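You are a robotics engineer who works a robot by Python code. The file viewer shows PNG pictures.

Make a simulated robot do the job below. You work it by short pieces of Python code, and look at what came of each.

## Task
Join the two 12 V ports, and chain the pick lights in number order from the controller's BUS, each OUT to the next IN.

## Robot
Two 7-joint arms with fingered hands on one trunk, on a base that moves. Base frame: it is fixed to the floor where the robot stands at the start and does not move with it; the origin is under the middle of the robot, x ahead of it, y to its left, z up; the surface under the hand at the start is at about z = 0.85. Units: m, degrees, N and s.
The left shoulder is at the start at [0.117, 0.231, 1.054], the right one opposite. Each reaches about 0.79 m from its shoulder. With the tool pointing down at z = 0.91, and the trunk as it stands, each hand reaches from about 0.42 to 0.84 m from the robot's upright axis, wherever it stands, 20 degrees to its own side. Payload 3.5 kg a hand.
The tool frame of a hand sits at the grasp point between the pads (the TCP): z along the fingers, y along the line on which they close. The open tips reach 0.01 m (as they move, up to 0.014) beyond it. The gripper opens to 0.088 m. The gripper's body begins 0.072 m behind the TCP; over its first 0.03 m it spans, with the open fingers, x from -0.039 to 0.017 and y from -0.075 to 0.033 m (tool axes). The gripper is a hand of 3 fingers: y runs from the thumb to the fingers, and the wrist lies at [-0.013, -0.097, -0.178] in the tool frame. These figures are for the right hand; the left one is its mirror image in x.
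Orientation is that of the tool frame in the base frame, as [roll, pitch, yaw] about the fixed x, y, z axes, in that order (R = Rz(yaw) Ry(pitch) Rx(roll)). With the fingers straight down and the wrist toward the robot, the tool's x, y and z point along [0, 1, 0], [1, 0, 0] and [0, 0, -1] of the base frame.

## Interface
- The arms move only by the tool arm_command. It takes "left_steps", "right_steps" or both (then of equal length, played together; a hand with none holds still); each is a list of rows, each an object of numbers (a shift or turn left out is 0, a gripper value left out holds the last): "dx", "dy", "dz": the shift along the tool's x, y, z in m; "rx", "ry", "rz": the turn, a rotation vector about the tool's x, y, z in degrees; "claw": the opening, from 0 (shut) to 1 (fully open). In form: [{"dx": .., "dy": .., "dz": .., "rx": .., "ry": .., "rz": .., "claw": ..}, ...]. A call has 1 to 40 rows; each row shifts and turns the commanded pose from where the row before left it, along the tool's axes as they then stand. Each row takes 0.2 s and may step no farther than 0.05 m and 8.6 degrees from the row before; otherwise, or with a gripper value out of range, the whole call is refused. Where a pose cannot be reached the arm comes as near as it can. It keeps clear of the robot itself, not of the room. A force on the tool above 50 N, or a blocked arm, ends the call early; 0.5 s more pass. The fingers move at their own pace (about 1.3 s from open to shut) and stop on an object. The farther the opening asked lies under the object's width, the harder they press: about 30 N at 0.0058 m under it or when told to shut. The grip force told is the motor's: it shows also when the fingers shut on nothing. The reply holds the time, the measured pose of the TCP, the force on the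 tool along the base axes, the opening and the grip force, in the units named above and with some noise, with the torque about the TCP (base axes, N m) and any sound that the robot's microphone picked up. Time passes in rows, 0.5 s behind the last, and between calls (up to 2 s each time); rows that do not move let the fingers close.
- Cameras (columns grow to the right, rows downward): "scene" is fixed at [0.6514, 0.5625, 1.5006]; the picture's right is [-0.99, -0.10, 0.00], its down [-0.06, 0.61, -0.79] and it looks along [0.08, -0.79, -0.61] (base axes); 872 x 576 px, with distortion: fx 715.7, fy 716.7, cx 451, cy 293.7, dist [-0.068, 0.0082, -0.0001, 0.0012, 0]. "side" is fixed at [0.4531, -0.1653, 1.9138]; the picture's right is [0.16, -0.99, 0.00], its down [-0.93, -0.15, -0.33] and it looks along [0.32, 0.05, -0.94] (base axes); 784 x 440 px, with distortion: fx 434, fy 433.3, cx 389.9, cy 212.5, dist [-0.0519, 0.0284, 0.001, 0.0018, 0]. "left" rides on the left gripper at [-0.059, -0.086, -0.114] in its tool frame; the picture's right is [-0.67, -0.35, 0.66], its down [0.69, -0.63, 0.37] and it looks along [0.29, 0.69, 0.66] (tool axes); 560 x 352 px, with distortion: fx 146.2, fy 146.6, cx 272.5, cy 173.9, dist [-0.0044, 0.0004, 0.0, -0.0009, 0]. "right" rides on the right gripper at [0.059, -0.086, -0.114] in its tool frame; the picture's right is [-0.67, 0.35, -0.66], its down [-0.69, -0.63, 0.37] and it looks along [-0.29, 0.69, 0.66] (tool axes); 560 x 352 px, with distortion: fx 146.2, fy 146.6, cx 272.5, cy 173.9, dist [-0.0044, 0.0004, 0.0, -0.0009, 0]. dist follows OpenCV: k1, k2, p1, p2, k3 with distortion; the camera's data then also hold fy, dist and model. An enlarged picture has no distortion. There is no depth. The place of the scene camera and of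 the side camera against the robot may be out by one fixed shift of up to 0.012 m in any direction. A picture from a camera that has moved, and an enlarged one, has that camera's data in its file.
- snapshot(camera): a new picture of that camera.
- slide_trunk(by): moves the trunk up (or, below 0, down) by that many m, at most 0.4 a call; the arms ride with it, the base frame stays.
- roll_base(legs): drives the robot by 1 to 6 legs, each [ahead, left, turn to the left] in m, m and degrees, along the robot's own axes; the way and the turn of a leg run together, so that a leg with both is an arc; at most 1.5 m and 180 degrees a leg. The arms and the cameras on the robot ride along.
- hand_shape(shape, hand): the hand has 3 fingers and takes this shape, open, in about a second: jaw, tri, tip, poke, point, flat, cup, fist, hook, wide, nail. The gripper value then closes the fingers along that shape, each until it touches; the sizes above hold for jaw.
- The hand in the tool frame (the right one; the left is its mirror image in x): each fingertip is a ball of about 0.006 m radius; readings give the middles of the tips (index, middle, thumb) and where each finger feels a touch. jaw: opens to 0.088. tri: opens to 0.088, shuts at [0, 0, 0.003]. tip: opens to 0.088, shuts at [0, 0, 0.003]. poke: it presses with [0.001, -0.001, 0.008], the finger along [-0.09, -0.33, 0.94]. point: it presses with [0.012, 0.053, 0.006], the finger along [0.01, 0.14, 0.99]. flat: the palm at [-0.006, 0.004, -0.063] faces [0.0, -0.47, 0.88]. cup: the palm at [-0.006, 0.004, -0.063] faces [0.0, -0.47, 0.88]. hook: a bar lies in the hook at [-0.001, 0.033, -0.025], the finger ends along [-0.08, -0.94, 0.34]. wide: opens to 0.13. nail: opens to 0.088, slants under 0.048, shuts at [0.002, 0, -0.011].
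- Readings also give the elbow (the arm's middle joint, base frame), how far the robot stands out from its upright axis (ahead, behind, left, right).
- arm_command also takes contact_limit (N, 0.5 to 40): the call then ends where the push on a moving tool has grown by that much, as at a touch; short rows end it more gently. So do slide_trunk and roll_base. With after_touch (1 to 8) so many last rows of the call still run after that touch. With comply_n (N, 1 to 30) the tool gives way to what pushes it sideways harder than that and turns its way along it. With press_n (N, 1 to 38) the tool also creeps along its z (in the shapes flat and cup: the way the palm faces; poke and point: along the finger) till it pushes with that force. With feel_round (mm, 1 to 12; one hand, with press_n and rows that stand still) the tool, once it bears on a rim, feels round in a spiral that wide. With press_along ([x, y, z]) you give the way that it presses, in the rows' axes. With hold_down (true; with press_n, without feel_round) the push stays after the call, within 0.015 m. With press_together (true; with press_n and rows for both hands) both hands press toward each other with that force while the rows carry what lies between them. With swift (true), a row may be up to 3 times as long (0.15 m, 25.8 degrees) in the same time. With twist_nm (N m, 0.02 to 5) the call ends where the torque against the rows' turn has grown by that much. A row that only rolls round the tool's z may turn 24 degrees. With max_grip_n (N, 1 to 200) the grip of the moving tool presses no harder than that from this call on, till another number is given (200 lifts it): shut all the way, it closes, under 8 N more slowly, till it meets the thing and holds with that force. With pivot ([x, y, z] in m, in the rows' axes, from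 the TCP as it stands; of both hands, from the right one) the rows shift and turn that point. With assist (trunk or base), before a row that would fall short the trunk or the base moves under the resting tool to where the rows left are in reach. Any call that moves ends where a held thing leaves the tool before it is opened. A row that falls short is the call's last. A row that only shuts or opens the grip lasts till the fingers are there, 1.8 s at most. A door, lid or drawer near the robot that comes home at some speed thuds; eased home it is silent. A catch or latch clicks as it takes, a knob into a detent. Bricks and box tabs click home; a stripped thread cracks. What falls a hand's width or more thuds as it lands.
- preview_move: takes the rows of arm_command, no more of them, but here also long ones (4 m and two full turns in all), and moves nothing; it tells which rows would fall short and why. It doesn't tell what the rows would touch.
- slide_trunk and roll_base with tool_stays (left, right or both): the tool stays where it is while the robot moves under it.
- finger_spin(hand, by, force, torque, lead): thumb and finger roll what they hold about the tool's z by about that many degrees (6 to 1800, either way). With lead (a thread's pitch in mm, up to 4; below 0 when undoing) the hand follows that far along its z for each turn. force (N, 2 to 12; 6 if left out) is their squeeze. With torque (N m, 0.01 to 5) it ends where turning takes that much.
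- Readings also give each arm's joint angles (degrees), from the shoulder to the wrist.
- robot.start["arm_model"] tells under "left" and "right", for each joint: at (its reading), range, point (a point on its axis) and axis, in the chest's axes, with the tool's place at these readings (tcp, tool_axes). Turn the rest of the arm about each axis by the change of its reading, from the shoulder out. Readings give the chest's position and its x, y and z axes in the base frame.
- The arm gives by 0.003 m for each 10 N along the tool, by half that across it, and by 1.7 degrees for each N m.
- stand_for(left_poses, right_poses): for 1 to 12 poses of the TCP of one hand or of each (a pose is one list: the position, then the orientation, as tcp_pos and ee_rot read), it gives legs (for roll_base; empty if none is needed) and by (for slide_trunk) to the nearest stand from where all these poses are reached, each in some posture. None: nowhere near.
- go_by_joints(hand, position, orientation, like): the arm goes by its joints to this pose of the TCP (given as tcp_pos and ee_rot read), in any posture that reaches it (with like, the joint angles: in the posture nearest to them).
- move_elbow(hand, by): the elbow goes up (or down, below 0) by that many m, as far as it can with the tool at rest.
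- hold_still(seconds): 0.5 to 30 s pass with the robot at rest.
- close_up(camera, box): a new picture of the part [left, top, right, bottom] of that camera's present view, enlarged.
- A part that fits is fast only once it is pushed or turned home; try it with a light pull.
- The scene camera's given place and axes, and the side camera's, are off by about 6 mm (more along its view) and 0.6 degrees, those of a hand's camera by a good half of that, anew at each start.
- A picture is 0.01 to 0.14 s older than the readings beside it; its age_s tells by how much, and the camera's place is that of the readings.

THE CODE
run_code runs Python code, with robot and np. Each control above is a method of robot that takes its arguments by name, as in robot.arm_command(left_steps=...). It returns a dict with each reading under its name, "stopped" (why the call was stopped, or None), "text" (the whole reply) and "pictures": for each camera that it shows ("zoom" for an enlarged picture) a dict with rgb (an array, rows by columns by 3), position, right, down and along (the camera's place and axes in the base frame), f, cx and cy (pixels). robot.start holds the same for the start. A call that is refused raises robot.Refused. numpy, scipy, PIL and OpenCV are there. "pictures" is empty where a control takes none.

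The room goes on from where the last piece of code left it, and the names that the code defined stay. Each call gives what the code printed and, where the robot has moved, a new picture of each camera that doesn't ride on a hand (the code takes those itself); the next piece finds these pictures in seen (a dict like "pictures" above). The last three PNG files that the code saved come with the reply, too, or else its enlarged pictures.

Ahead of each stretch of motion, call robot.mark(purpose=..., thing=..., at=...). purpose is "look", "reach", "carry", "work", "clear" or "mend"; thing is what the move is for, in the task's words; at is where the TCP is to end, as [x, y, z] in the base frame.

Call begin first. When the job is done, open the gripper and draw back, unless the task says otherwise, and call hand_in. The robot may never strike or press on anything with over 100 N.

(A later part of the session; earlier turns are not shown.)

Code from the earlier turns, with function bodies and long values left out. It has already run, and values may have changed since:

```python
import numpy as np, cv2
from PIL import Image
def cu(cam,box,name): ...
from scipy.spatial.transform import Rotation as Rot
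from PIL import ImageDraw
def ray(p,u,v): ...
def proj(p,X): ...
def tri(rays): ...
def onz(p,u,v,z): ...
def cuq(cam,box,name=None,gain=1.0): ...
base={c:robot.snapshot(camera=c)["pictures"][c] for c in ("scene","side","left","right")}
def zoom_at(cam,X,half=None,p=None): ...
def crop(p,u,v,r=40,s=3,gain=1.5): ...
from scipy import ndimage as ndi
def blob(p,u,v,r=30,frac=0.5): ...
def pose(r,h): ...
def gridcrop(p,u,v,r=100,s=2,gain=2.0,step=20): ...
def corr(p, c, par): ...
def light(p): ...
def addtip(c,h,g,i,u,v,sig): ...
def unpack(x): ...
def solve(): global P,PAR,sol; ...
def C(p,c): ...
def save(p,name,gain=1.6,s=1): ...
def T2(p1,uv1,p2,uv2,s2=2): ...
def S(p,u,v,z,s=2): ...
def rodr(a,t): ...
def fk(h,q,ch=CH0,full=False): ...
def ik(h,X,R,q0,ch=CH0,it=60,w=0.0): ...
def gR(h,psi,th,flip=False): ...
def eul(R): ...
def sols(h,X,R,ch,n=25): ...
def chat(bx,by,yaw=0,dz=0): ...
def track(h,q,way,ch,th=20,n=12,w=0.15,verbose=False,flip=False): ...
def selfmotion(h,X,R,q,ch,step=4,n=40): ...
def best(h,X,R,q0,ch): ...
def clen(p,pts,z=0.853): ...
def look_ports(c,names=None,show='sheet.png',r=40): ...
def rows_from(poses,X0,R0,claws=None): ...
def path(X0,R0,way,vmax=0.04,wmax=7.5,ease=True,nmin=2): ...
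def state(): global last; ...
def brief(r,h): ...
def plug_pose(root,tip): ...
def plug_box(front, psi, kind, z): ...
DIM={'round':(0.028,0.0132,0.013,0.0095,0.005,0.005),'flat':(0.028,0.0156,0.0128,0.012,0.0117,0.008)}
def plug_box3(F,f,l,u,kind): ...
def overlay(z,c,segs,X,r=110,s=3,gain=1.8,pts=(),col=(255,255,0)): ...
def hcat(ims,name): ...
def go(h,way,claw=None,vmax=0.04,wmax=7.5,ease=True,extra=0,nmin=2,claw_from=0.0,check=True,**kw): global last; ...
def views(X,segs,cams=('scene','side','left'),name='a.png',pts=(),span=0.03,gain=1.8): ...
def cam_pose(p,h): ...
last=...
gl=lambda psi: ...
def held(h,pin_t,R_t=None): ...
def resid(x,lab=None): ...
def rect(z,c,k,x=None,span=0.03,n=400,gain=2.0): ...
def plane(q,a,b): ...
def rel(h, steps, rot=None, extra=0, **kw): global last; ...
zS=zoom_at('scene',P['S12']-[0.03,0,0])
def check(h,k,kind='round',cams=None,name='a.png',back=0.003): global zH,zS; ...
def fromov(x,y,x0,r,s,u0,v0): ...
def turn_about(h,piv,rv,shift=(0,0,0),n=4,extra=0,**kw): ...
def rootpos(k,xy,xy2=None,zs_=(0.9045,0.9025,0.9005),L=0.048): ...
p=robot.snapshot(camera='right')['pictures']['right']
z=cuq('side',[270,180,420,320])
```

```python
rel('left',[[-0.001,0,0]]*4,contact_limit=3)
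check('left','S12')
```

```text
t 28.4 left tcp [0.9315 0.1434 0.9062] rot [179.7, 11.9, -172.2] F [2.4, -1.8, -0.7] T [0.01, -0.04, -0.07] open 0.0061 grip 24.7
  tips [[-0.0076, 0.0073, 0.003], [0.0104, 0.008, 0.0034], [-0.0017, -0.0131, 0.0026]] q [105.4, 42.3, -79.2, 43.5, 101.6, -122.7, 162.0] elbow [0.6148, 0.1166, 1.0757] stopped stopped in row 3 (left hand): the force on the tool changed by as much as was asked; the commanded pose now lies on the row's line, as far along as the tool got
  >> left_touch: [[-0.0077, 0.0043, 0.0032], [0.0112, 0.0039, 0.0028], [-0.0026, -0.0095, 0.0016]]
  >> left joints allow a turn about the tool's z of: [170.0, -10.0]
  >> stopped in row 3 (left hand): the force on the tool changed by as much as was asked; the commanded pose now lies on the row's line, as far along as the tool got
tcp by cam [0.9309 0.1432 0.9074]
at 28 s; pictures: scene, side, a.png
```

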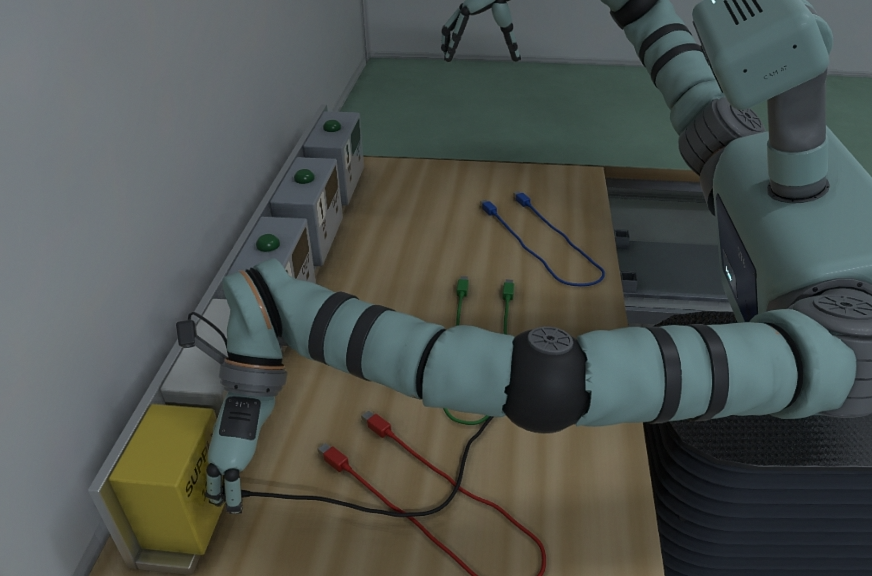

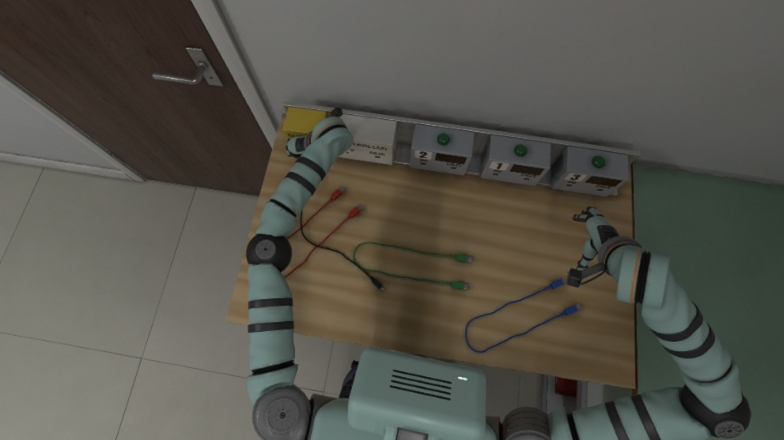

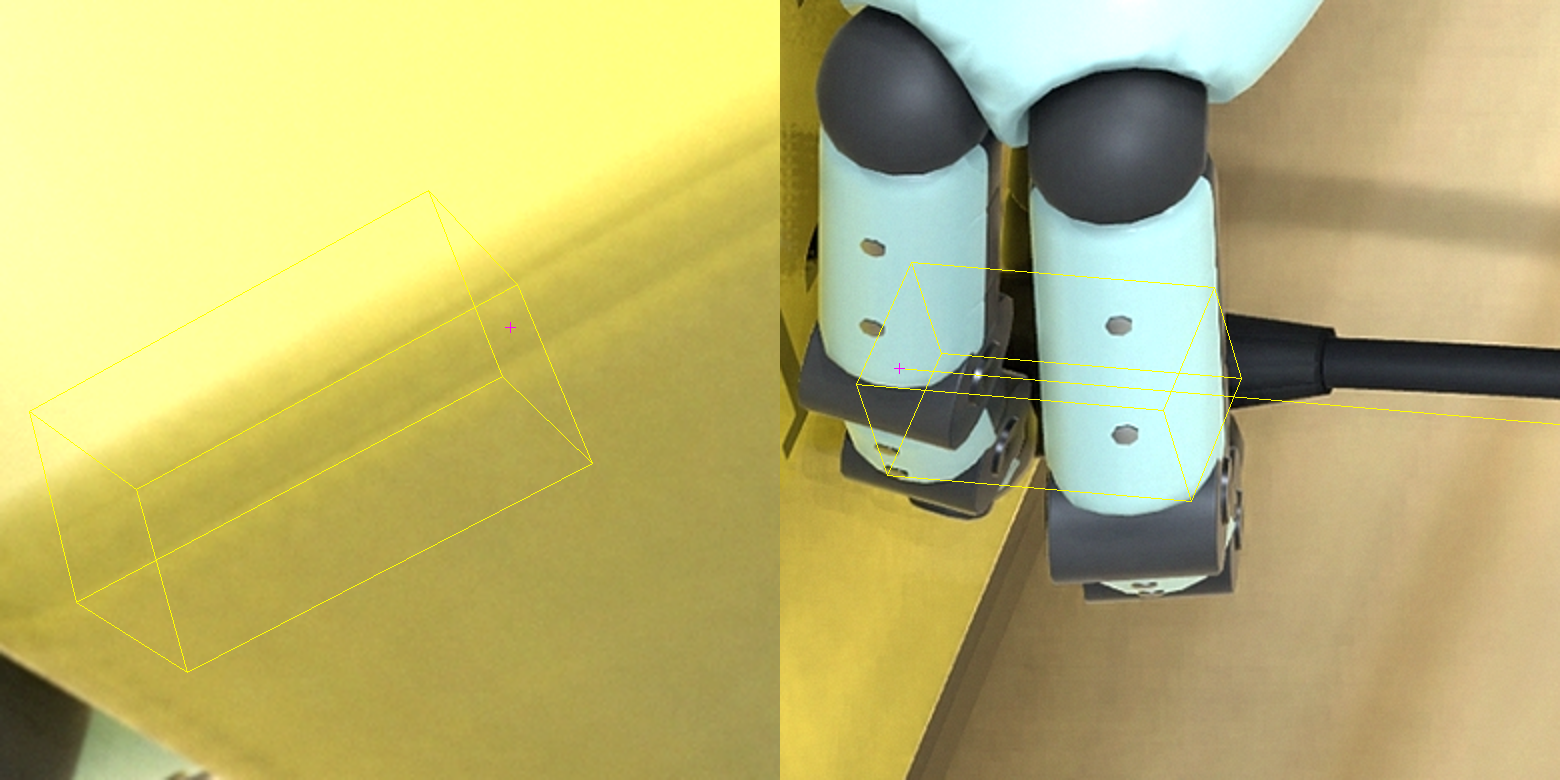

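```python
def topview(c,X,z,span=0.04,n=640,gain=1.8,grid=True,pic=None):
    # the picture laid onto the level z: x up, y left
    X=np.array([X[0],X[1],z],float)
    if pic is None:
        p=C(robot.snapshot(camera=c)["pictures"][c],c); h,w=p['rgb'].shape[:2]
        cs=proj(p,[X+[a*span,b*span,0] for a in(-1,1) for b in(-1,1)]); lo=cs.min(0)-2;hi=cs.max(0)+2
        m=(lo+hi)/2; hw=max((hi-lo)[0]/2,(hi-lo)[1]/2*w/h,w/12); hw=min(hw,w/2)
        pic=zoom_at(c,X,half=hw,p=p)
    q=C(pic,c); g=np.linspace(span,-span,n); Y,XX=np.meshgrid(g,g)
    uv=proj(q,np.stack([X[0]+XX.ravel(),X[1]+Y.ravel(),np.full(Y.size,z)],1)).astype(np.float32)
    im=cv2.remap(pic['rgb'],uv[:,0].reshape(n,n),uv[:,1].reshape(n,n),cv2.INTER_CUBIC)
    raw=im; im=Image.fromarray(np.clip(im*float(gain),0,255).astype(np.uint8)); d=ImageDraw.Draw(im)
    if grid:
        st_=0.01 if span<0.08 else 0.05
        for v in np.arange(np.ceil((X[0]-span)/st_),(X[0]+span)/st_)*st_:
            yy=(X[0]+span-v)/(2*span)*(n-1); d.line([0,yy,10,yy],fill='blue'); d.text((12,yy-5),f'{v:.2f}',fill='blue')
        for v in np.arange(np.ceil((X[1]-span)/st_),(X[1]+span)/st_)*st_:
            xx=(X[1]+span-v)/(2*span)*(n-1); d.line([xx,0,xx,10],fill='blue'); d.text((xx-12,12),f'{v:.2f}',fill='blue')
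    return im,pic,raw
def fit_plug(c,pic,F,psi,kind,colour,z=None):
    # fits a plug lying on the bench by its outline in one picture
    L,W,H,tl,tw,thh=DIM[kind]; z=z or 0.8502+H/2; q=C(pic,c)
    rgb=pic['rgb'].astype(float); s=rgb.sum(2)+1e-6
    sc={'black':lambda:-(s/3),'red':lambda:(rgb[...,0]-rgb[...,1])/s,'green':lambda:(rgb[...,1]-rgb[...,0])/s,'blue':lambda:(rgb[...,2]-rgb[...,0])/s}[colour]()
    sc=ndi.gaussian_filter(sc,0.8); rr=0.003 if kind=='round' else 0.0012
    sph=np.array([[np.cos(a)*np.cos(b),np.sin(a)*np.cos(b),np.sin(b)] for a in np.radians(range(0,360,30)) for b in np.radians([-60,-30,0,30,60])]+[[0,0,1],[0,0,-1]])*rr
    loc=np.concatenate([sph+[a,b,c_] for a in(-L+rr,-rr) for b in(-W/2+rr,W/2-rr) for c_ in(-H/2+rr,H/2-rr)])
    ppm=q['f']/((np.r_[F[:2],z]-q['position'])@q['along'])
    def cost(x,dl):
        uv=proj(q,Rot.from_euler('z',x[2],degrees=True).apply(loc)+[x[0]/1e3,x[1]/1e3,z]).astype(np.float32)
        hl=cv2.convexHull(uv)[:,0]; hl=np.vstack([hl,hl[:1]]); cl=np.r_[0,np.cumsum(np.linalg.norm(np.diff(hl,axis=0),axis=1))]
        t=np.linspace(0,cl[-1],160,endpoint=False); pp=np.stack([np.interp(t,cl,hl[:,0]),np.interp(t,cl,hl[:,1])],1)
        tg=np.roll(pp,-1,0)-np.roll(pp,1,0); nn=np.stack([tg[:,1],-tg[:,0]],1); nn/=np.linalg.norm(nn,axis=1)[:,None]
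        if ((pp-pp.mean(0))*nn).sum()<0: nn=-nn
        g=lambda p_:ndi.map_coordinates(sc,[p_[:,1],p_[:,0]],order=1,mode='nearest')
        return -sum((g(pp-nn*k*dl*ppm)-g(pp+nn*k*dl*ppm)).mean() for k in(0.5,1))
    from scipy.optimize import minimize
    x=np.array([F[0]*1e3,F[1]*1e3,psi])
    for dl in(0.004,0.002,0.0009):
        x=minimize(cost,x,args=(dl,),method='Nelder-Mead',options=dict(initial_simplex=x+np.vstack([np.zeros(3),np.diag([dl*700,dl*700,dl*1500])]),xatol=0.02,fatol=1e-5)).x
    return np.array([x[0]/1e3,x[1]/1e3,z]),x[2]
SD=C(base['side'],'side'); X=onz(SD,378,285,0.857); print(X)
im,pic,_=topview('side',X,0.857)
F2,psi2=fit_plug('side',pic,X+0.014*np.array([np.cos(np.radians(-125)),np.sin(np.radians(-125)),0]),-125,'round','black'); print(F2,psi2)
hcat([im,overlay(pic,'side',plug_box(F2,psi2,'round',F2[2]),X,80,4)],'a.png')
```

```text
[ 0.6248 -0.1035  0.857 ]
[ 0.6203 -0.1116  0.8567] -124.88910644261236
at 28 s; pictures: a.png
```

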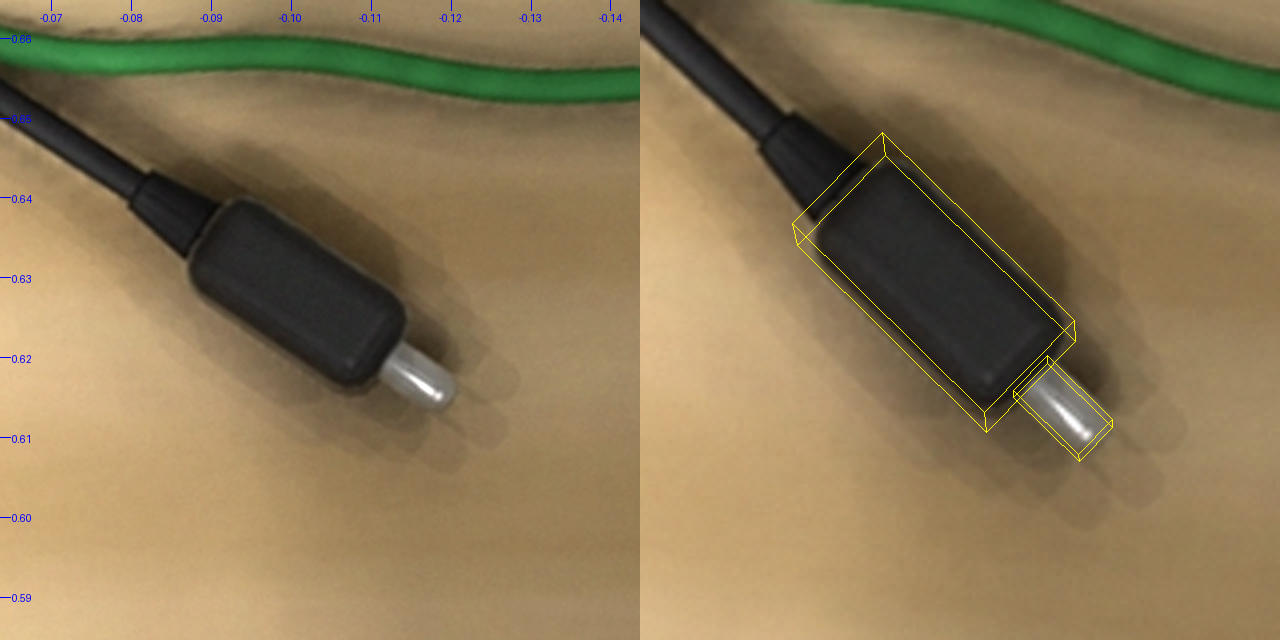

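```python
def fv(psi): return np.array([np.cos(np.radians(psi)),np.sin(np.radians(psi)),0])
def release(h,thing,claw=0.36):
    global last
    t,R=pose(last,h)
    robot.mark(purpose="clear",thing=thing,at=[float(v) for v in t+[-0.015,0,0.04]])
    last=robot.arm_command(**{h+'_steps':[dict(claw=claw)]}); brief(last,h)
release('left',"black plug in the supply's 12 V port")
tl,Rl=pose(last,'left')
G2=F2-0.0145*fv(psi2); G2[2]=0.8630
robot.mark(purpose="reach",thing="black 12 V cable, second plug",at=[float(v) for v in G2])
go('left',[(tl+[-0.012,0,0.035],gl(3)),([0.87,0.11,0.985],gl(-15)),([0.72,-0.03,0.97],gl(-85)),(G2+[0,0,0.055],gl(psi2)),(G2+[0,0,0.027],gl(psi2))])
check('left','S12',name='b.png')
zs=views(F2-0.01*fv(psi2),plug_box(F2,psi2,'round',F2[2]))
```

```text
t 30.3 left tcp [0.9297 0.1448 0.9066] rot [179.7, 11.9, -172.0] F [-0.5, 0.5, 0.7] T [0.02, 0.03, 0.02] open 0.0314 grip 0.1
  tips [[-0.0049, 0.0204, 0.0022], [0.0097, 0.0212, 0.0034], [-0.0008, -0.0233, 0.0016]] q [105.2, 42.4, -79.2, 43.6, 101.5, -122.6, 162.0] elbow [0.6133, 0.1182, 1.0746] stopped None
  >> left_mean force: [0.54, -0.28, 0.08]
  >> right_mean force: [-0.2, -0.1, -0.13]
  >> left joints allow a turn about the tool's z of: [170.0, -10.0]
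21 rows; aim [ 0.6286 -0.0997  0.89  ] [180.      12.      55.1109]
t 34.9 left tcp [ 0.6269 -0.1007  0.889 ] rot [179.8, 12.0, 55.1] F [-0.3, -0.2, -0.5] T [-0.01, 0.04, -0.01] open 0.0314 grip 0.1
  tips [[-0.0049, 0.0204, 0.0022], [0.0097, 0.0212, 0.0034], [-0.0008, -0.0233, 0.0016]] q [74.2, 71.8, -46.4, 140.4, 93.4, -76.5, 75.8] elbow [0.5032, 0.2699, 1.0235] stopped None
  >> left joints allow a turn about the tool's z of: [100.0, -120.0]
tcp by cam [ 0.6278 -0.1001  0.8904]
at 35 s; pictures: scene, side, b.png, a.png
```

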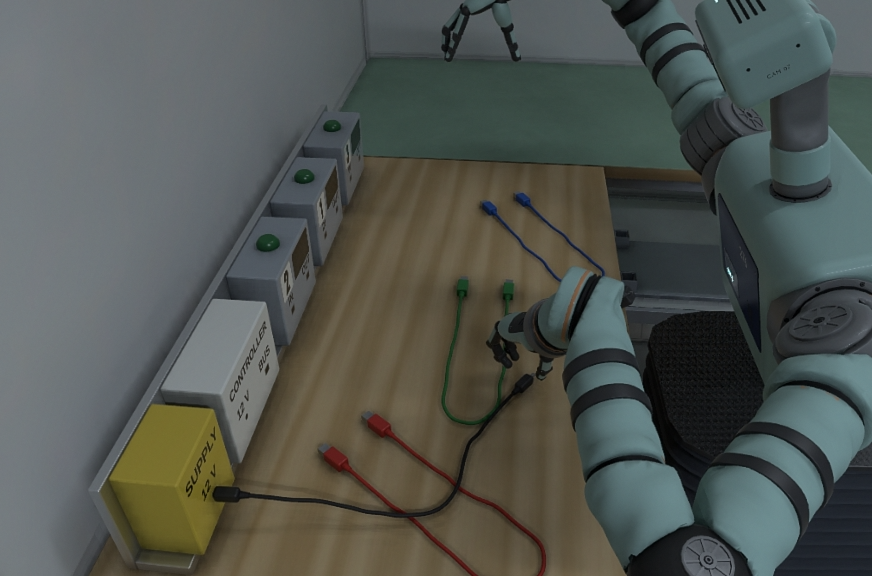

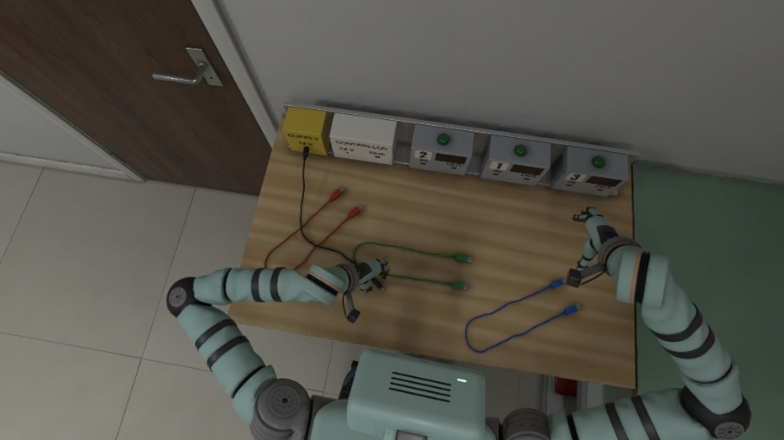

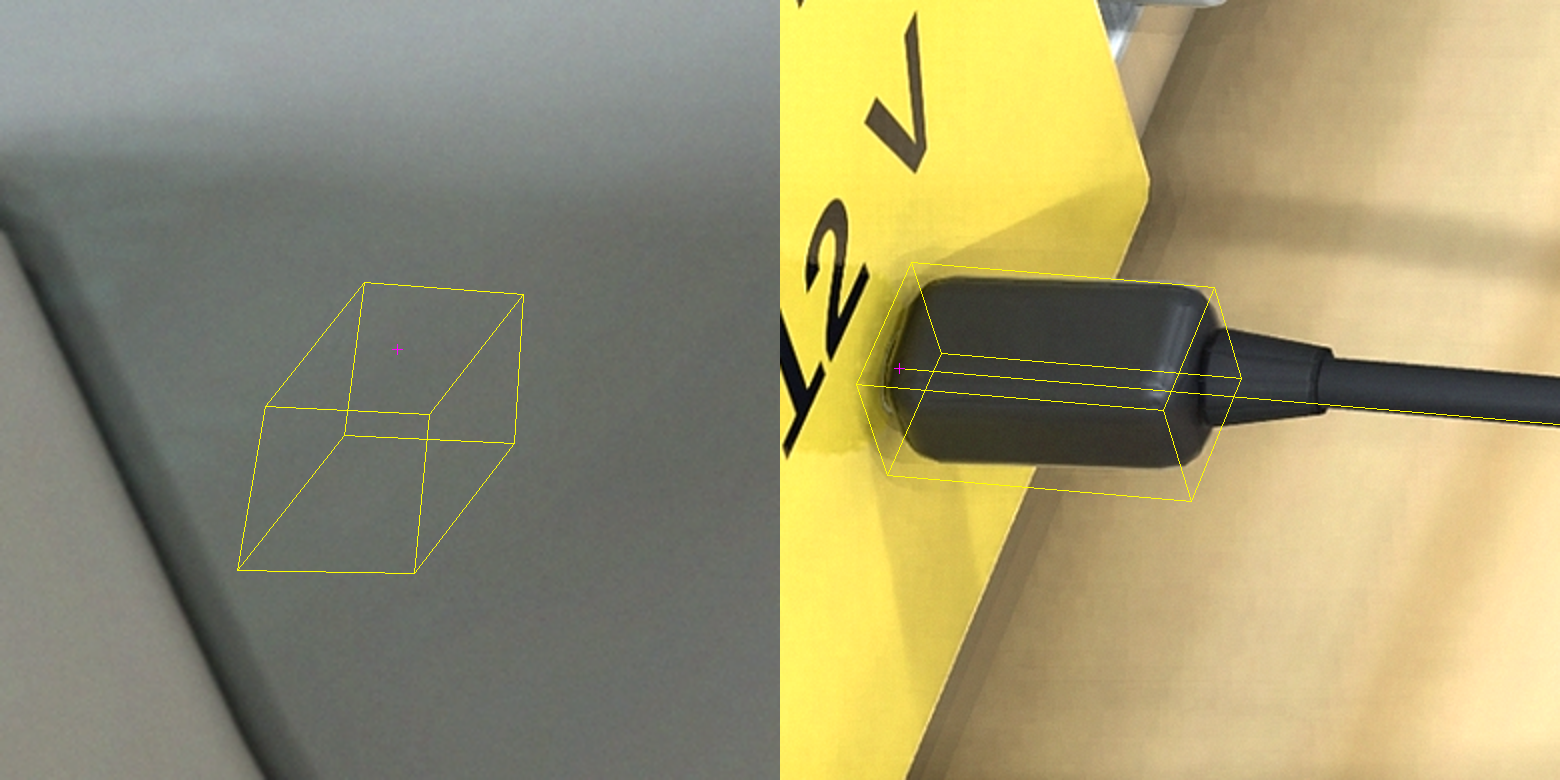

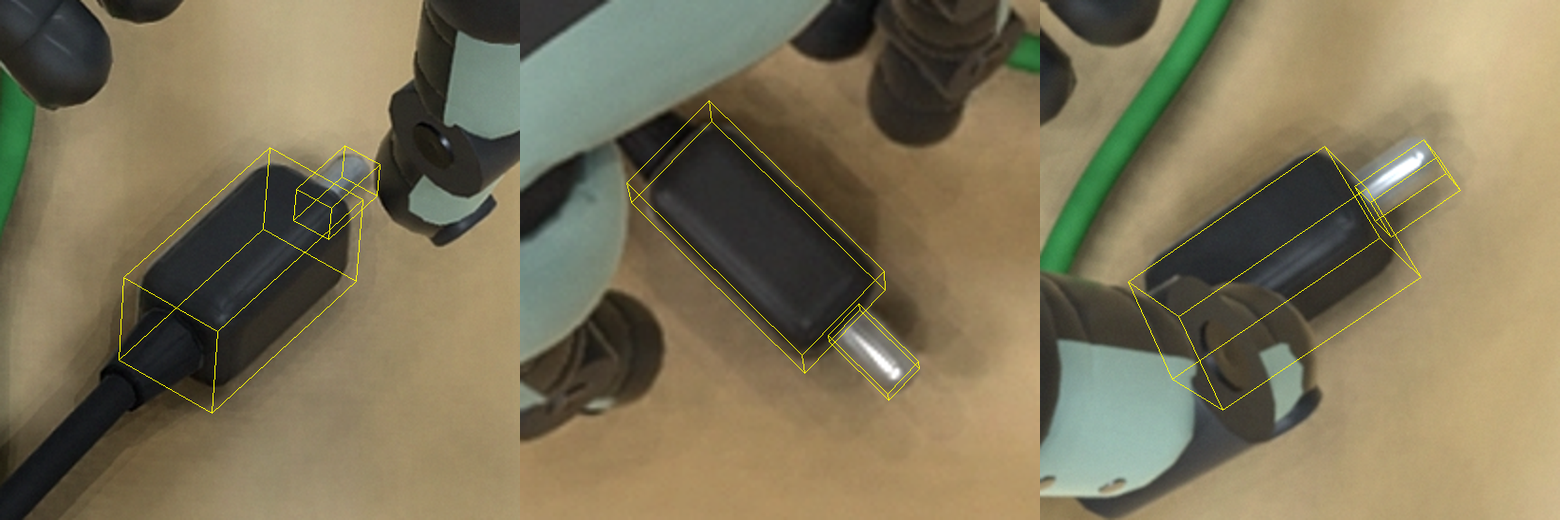

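```python
def cur(h):
    p=robot.snapshot(camera=h)['pictures'][h]; return cam_pose(p,h)
def go(h,way,claw=None,vmax=0.04,wmax=7.5,ease=True,extra=0,nmin=2,claw_from=0.0,check=True,**kw):
    global last
    X0,R0=cur(h); X1,R1=pose(last,h); X0=(2*X0+X1)/3; R0=R1
    ps=path(X0,R0,way,vmax,wmax,ease,nmin); n=len(ps)
    cl=None
    if claw is not None:
        cl=[claw if i>=int(claw_from*n) else None for i in range(n)]
    rows=rows_from(ps,X0,R0,cl)+[dict(dx=0.0)]*extra
    if check:
        pv=robot.preview_move(**{h+'_steps':rows})
        if not pv['text'].startswith('every row is in reach'):
            print('PREVIEW:',pv['text']); return None
    last=robot.arm_command(**{h+'_steps':rows},**kw)
    print(len(rows),'rows; aim',np.array(way[-1][0]),eul(way[-1][1])); brief(last,h)
    return last
G2=F2-0.0145*fv(psi2); G2[2]=0.8630
r=go('left',[(G2,gl(psi2))],claw=0.27,vmax=0.008,ease=False,contact_limit=3)
if r and last['stopped'] is None:
    last=robot.arm_command(left_steps=[dict(claw=0.0)],max_grip_n=25); brief(last,'left')
zs=views(F2-0.01*fv(psi2),plug_box(F2,psi2,'round',F2[2]))
```

```text
4 rows; aim [ 0.6286 -0.0997  0.863 ] [180.      12.      55.1109]
t 37.0 left tcp [ 0.63   -0.0998  0.8631] rot [179.7, 12.0, 55.1] F [0.6, -0.2, -0.3] T [0.0, -0.03, -0.01] open 0.0227 grip 0.0
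  tips [[-0.0053, 0.0181, 0.0032], [0.0092, 0.0173, 0.0038], [0.0003, -0.0182, 0.0015]] q [69.9, 70.3, -48.1, 140.0, 87.4, -74.9, 74.6] elbow [0.5022, 0.2737, 1.0008] stopped None
  >> left joints allow a turn about the tool's z of: [110.0, -130.0]
t 38.1 left tcp [ 0.6301 -0.0996  0.863 ] rot [179.6, 12.0, 55.1] F [0.0, 0.1, -0.4] T [-0.04, 0.0, -0.01] open 0.0091 grip 24.7
  tips [[-0.0043, 0.0092, 0.0027], [0.0092, 0.0088, 0.0031], [-0.0001, -0.0123, 0.0019]] q [69.9, 70.3, -48.1, 140.0, 87.4, -74.9, 74.6] elbow [0.5022, 0.2737, 1.0008] stopped None
  >> left_mean force: [0.25, -0.2, 0.55]
  >> left_touch: [[-0.0041, 0.0066, 0.0028], [0.0098, 0.0048, 0.0024], [0.0004, -0.0079, 0.0021]]
  >> right_mean force: [-0.03, -0.1, 0.3]
  >> left joints allow a turn about the tool's z of: [110.0, -130.0]
at 38 s; pictures: scene, side, a.png
```

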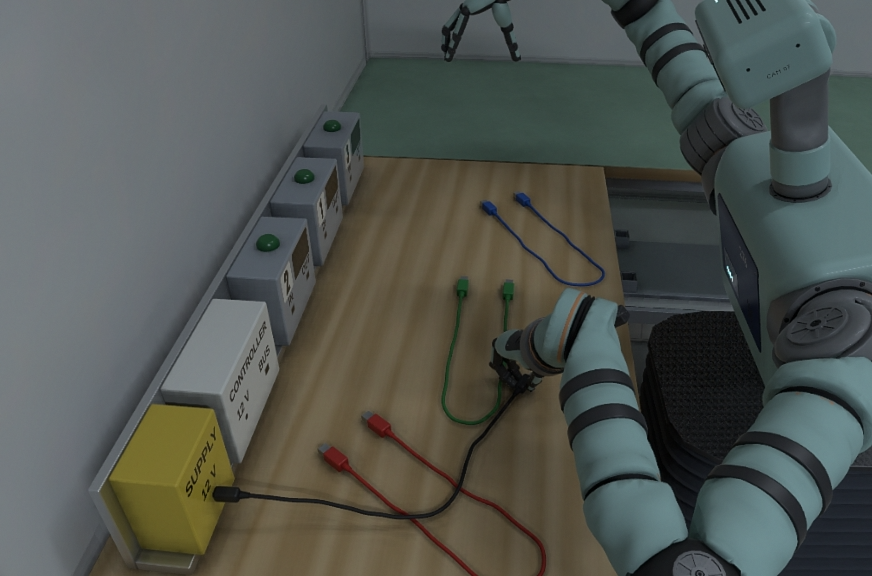

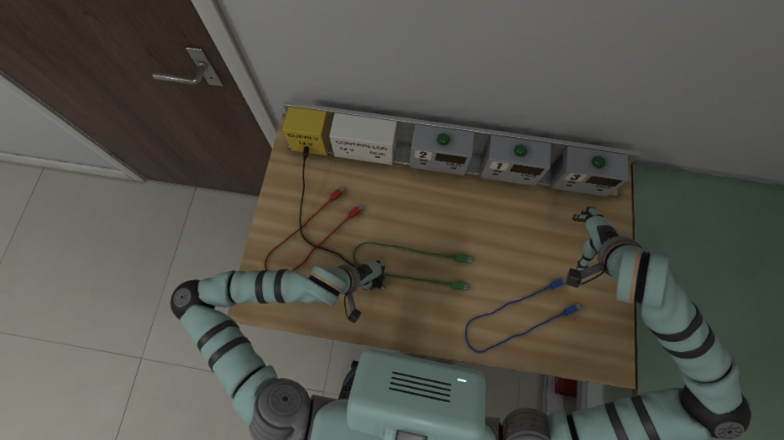

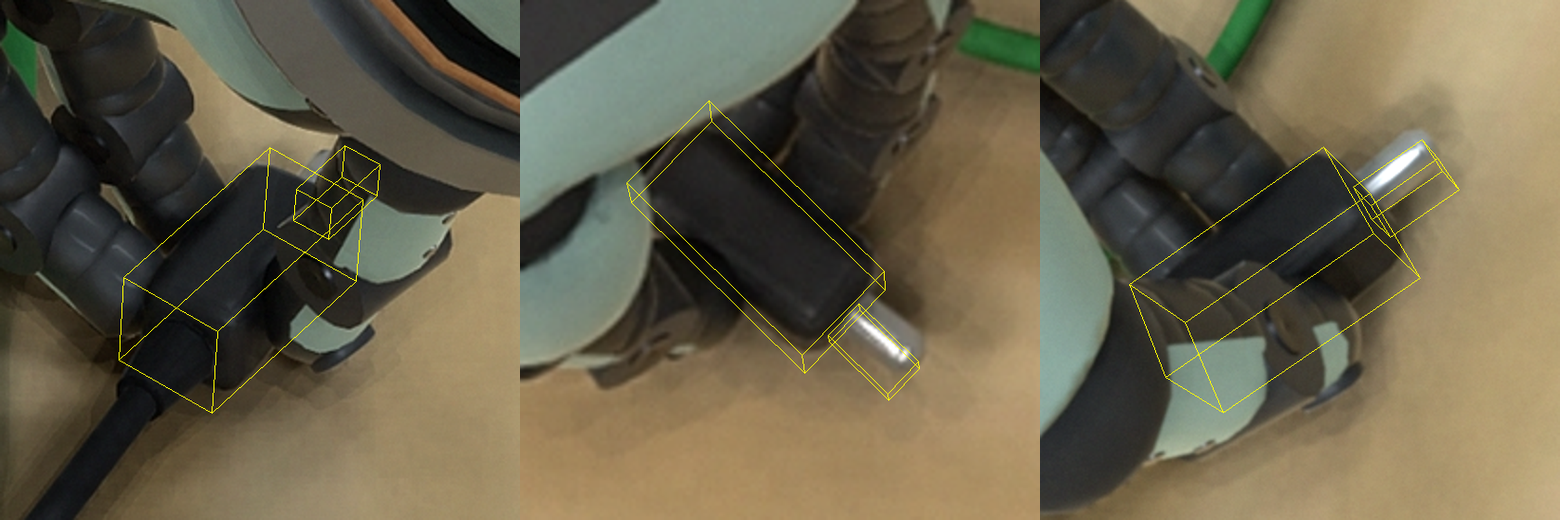

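```python
tl,Rl=pose(last,'left')
pin_t=np.array([-0.0235,-0.001,0.0085])
Ri=gl(0.0); pre=P['C12']+[-0.016,0,0]-Ri@pin_t; print(pre)
robot.mark(purpose="carry",thing="black 12 V cable to the controller's 12 V port",at=[float(v) for v in pre])
go('left',[(tl+[0.003,0,0.04],gl(psi2)),([0.72,-0.085,0.955],gl(-78)),([0.81,-0.005,0.96],gl(-28)),([0.875,pre[1],0.918],gl(-2)),(pre,Ri)],vmax=0.03)
Xp=held('left',pin_t); print(Xp)
def look2(h,k,Xp):
    global zH,zS
    zH=zoom_at(h,Xp+[0.004,0,0]); u,v=proj(C(zH,h),Xp+[0.004,0,0])[0]; print('port in hand pic',proj(C(zH,h),P[k]))
    im1=gridcrop(zH,u,v,130,3,2.2,20)
    zS=zoom_at('scene',Xp+[-0.02,0,0]); u,v=proj(C(zS,'scene'),Xp+[-0.02,0,0])[0]
    hcat([im1,gridcrop(zS,u,v,195,2,2.0,20)],'a.png')
look2('left','C12',Xp)
```

```text
[0.9073 0.0342 0.9059]
21 rows; aim [0.9073 0.0342 0.9059] [180.  12. 180.]
t 43.0 left tcp [0.9095 0.0336 0.9056] rot [179.7, 11.5, 179.8] F [0.8, 0.5, -1.7] T [-0.01, 0.0, 0.01] open 0.0065 grip 25.0
  tips [[-0.0065, 0.0091, 0.003], [0.0093, 0.0089, 0.0041], [-0.0001, -0.0123, 0.0019]] q [121.3, 37.7, -110.5, 58.7, 122.4, -109.4, 168.2] elbow [0.6117, 0.0767, 1.1403] stopped None
  >> left_touch: [[-0.0071, 0.0059, 0.0032], [0.0092, 0.006, 0.0044], [0.0003, -0.0083, 0.0031]]
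  >> left joints allow a turn about the tool's z of: [110.0, -20.0]
[0.9342 0.0326 0.902 ]
port in hand pic [[327.209  135.9838]]
at 43 s; pictures: scene, side, a.png
```

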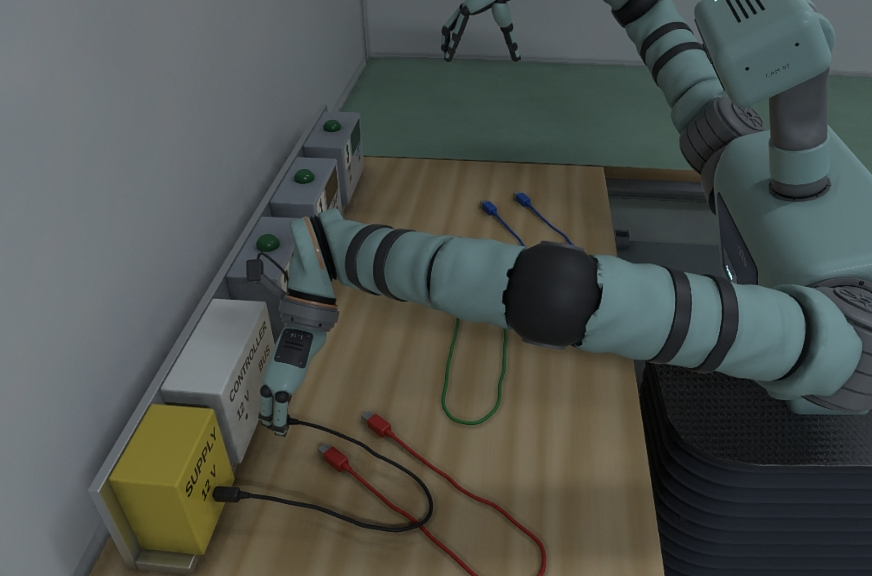

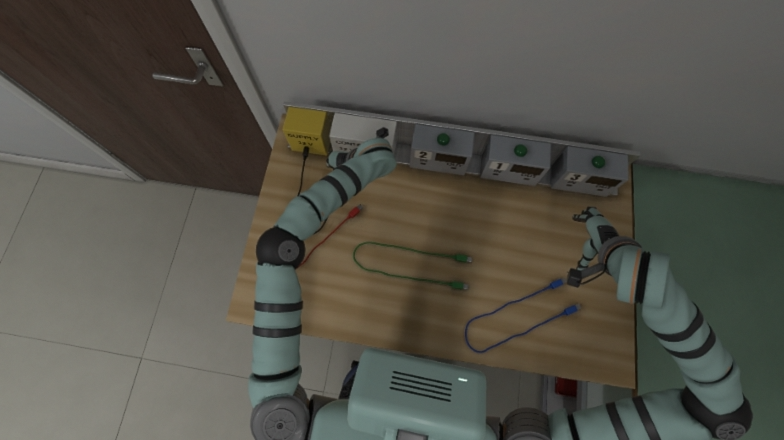

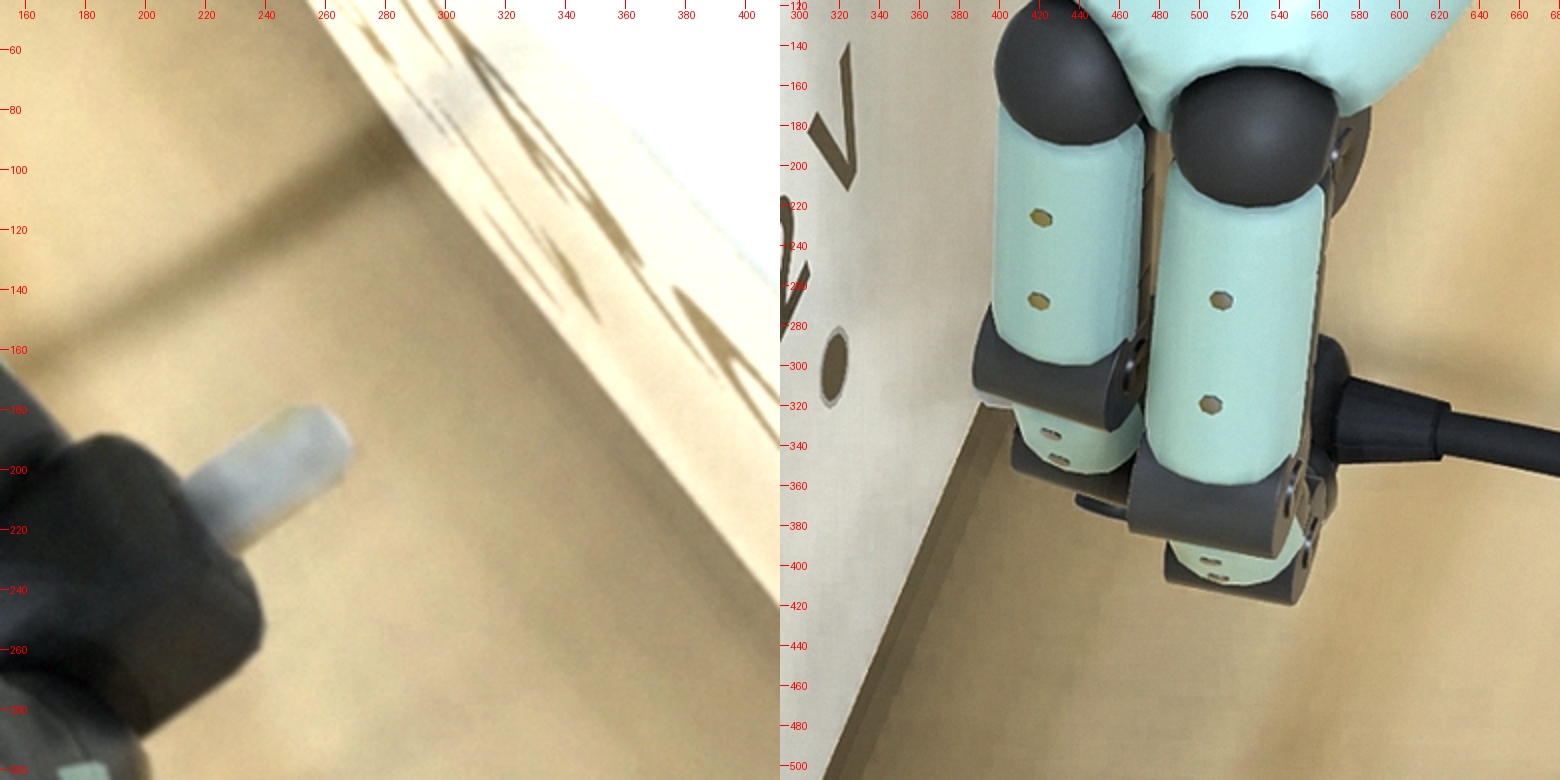

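```python
qL=C(zH,'left');qS=C(zS,'scene')
def axis2(qa,a1,a2,qb,b1,b2):
    n1,c1=plane(qa,a1,a2); n2,c2=plane(qb,b1,b2)
    d=np.cross(n1,n2); d/=np.linalg.norm(d)*np.sign(d[0])
    o,dd=ray(qa,*a1); X=o+dd*(c2-n2@o)/(n2@dd)
    print('yaw',np.degrees(np.arctan2(d[1],d[0])).round(1),'pitch up',np.degrees(np.arcsin(d[2])).round(1),'point',X)
    return X,d
Xa,da=axis2(qL,(257,191),(222,216),qS,(621,332.5),(395,309))
Pm,e=tri([ray(qL,326,130),ray(qS,317.5,300.7)]); print('port here',Pm,e,P['C12'])
print(Pm-Xa)
```

```text
yaw -0.8 pitch up 1.5 point [0.933  0.0329 0.9016]
port here [0.9481 0.0337 0.9032] [0.0003515366157433275, 0.0003515366157434729] [0.948  0.0332 0.9025]
[0.0151 0.0008 0.0015]
at 43 s; pictures: none, as the robot has not moved
```

```python
robot.mark(purpose="work",thing="black plug into the controller's 12 V port",at=[0.935,0.034,0.907])
t0,_=cur('left')
rel('left',[[0.004,0,0.0004],[0.004,0,0.0004],[0.003,0,0]]+[[0.002,0,0]]*6,contact_limit=5)
print('moved',cur('left')[0]-t0)
check('left','C12')
```

```text
t 45.2 left tcp [0.9253 0.033  0.9067] rot [179.7, 11.7, 179.8] F [-0.3, 0.9, 0.7] T [0.0, -0.01, 0.02] open 0.0066 grip 25.2
  tips [[-0.0065, 0.0091, 0.003], [0.0093, 0.0089, 0.0041], [-0.0011, -0.0122, 0.0024]] q [119.3, 34.1, -109.2, 50.0, 121.5, -109.4, 163.6] elbow [0.6196, 0.06, 1.1243] stopped stopped in row 8 (left hand): the force on the tool changed by as much as was asked; the commanded pose now lies on the row's line, as far along as the tool got
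  >> left_touch: [[-0.0061, 0.0071, 0.0032], [0.0087, 0.0056, 0.0026], [0.0001, -0.0084, 0.0018]]
  >> left joints allow a turn about the tool's z of: [110.0, -10.0]
  >> stopped in row 8 (left hand): the force on the tool changed by as much as was asked; the commanded pose now lies on the row's line, as far along as the tool got
moved [ 0.0164 -0.0001  0.0011]
tcp by cam [0.9255 0.0337 0.9071]
at 45 s; pictures: scene, side, a.png
```

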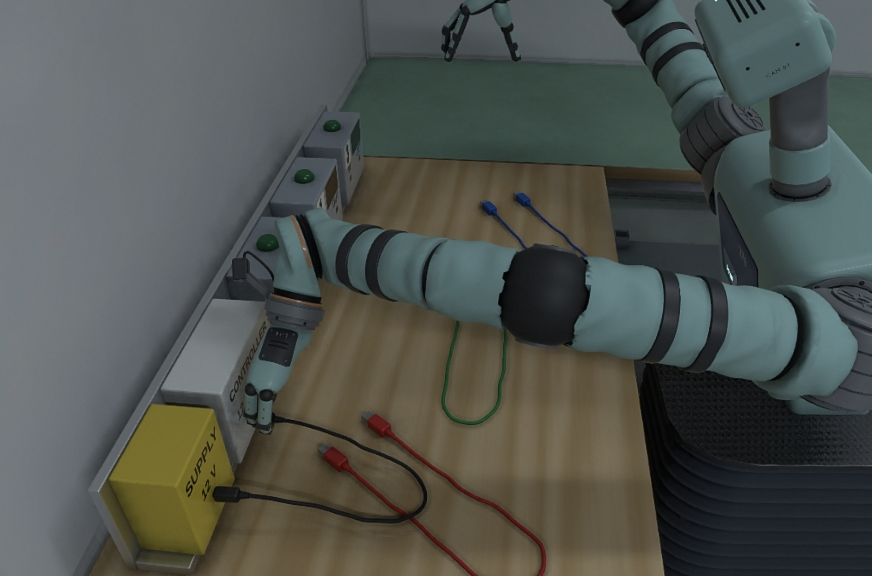

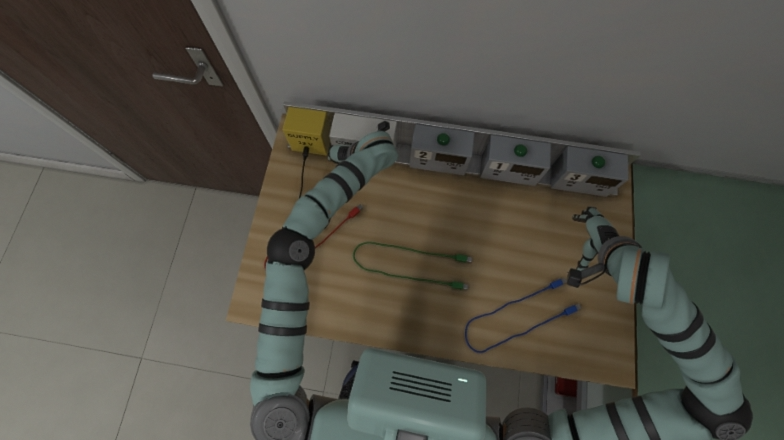

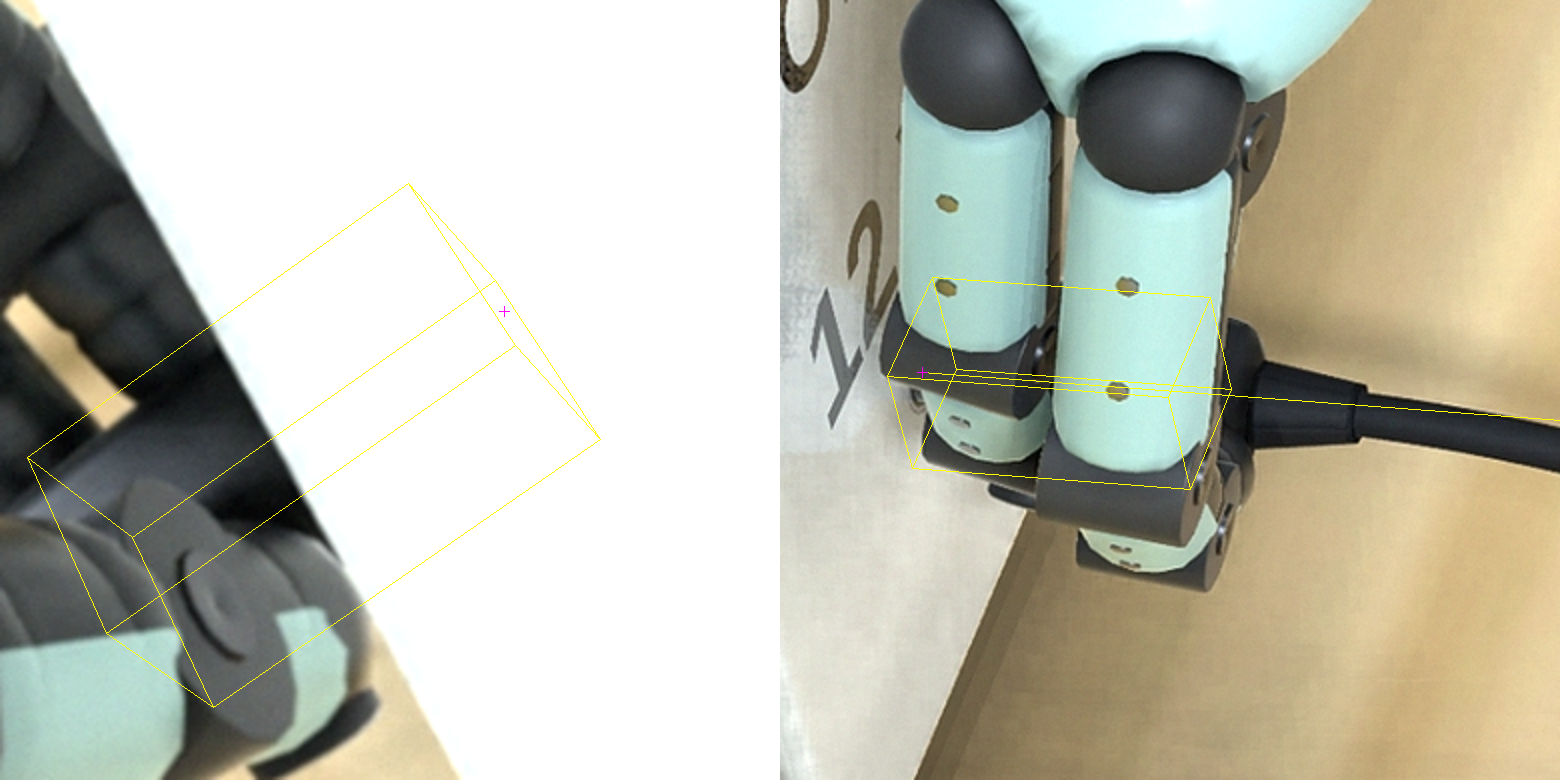

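```python
rootpos('C12',(1361,413),(1262,405))
rel('left',[[0.002,-0.0002,0]]*7,contact_limit=15)
check('left','C12')
```

```text
0.9045 root [0.9028 0.0359 0.9045] yaw -0.4 tip end - port [0.0027 0.0024 0.002 ]
0.9025 root [0.9036 0.0342 0.9025] yaw -0.4 tip end - port [0.0035 0.0006 0.    ]
0.9005 root [0.9044 0.0324 0.9005] yaw -0.4 tip end - port [ 0.0044 -0.0011 -0.002 ]
t 47.2 left tcp [0.9341 0.0337 0.9076] rot [179.5, 11.4, 180.0] F [-9.2, 2.6, 2.6] T [0.01, 0.06, 0.03] open 0.0068 grip 24.9
  tips [[-0.0065, 0.0091, 0.003], [0.0093, 0.0089, 0.0041], [0.0004, -0.0117, 0.0023]] q [118.0, 31.2, -108.3, 43.3, 121.3, -110.0, 160.2] elbow [0.6209, 0.0455, 1.1121] stopped stopped in row 7 (left hand): the force on the tool changed by as much as was asked; the commanded pose now lies on the row's line, as far along as the tool got
  >> left_touch: [[-0.0059, 0.0061, 0.0027], [0.0087, 0.0062, 0.0038], [0.0005, -0.0083, 0.0023]]
  >> left joints allow a turn about the tool's z of: [110.0, -10.0]
  >> heard: snap
  >> stopped in row 7 (left hand): the force on the tool changed by as much as was asked; the commanded pose now lies on the row's line, as far along as the tool got
tcp by cam [0.9331 0.0343 0.9085]
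at 47 s; pictures: scene, side, a.png
```

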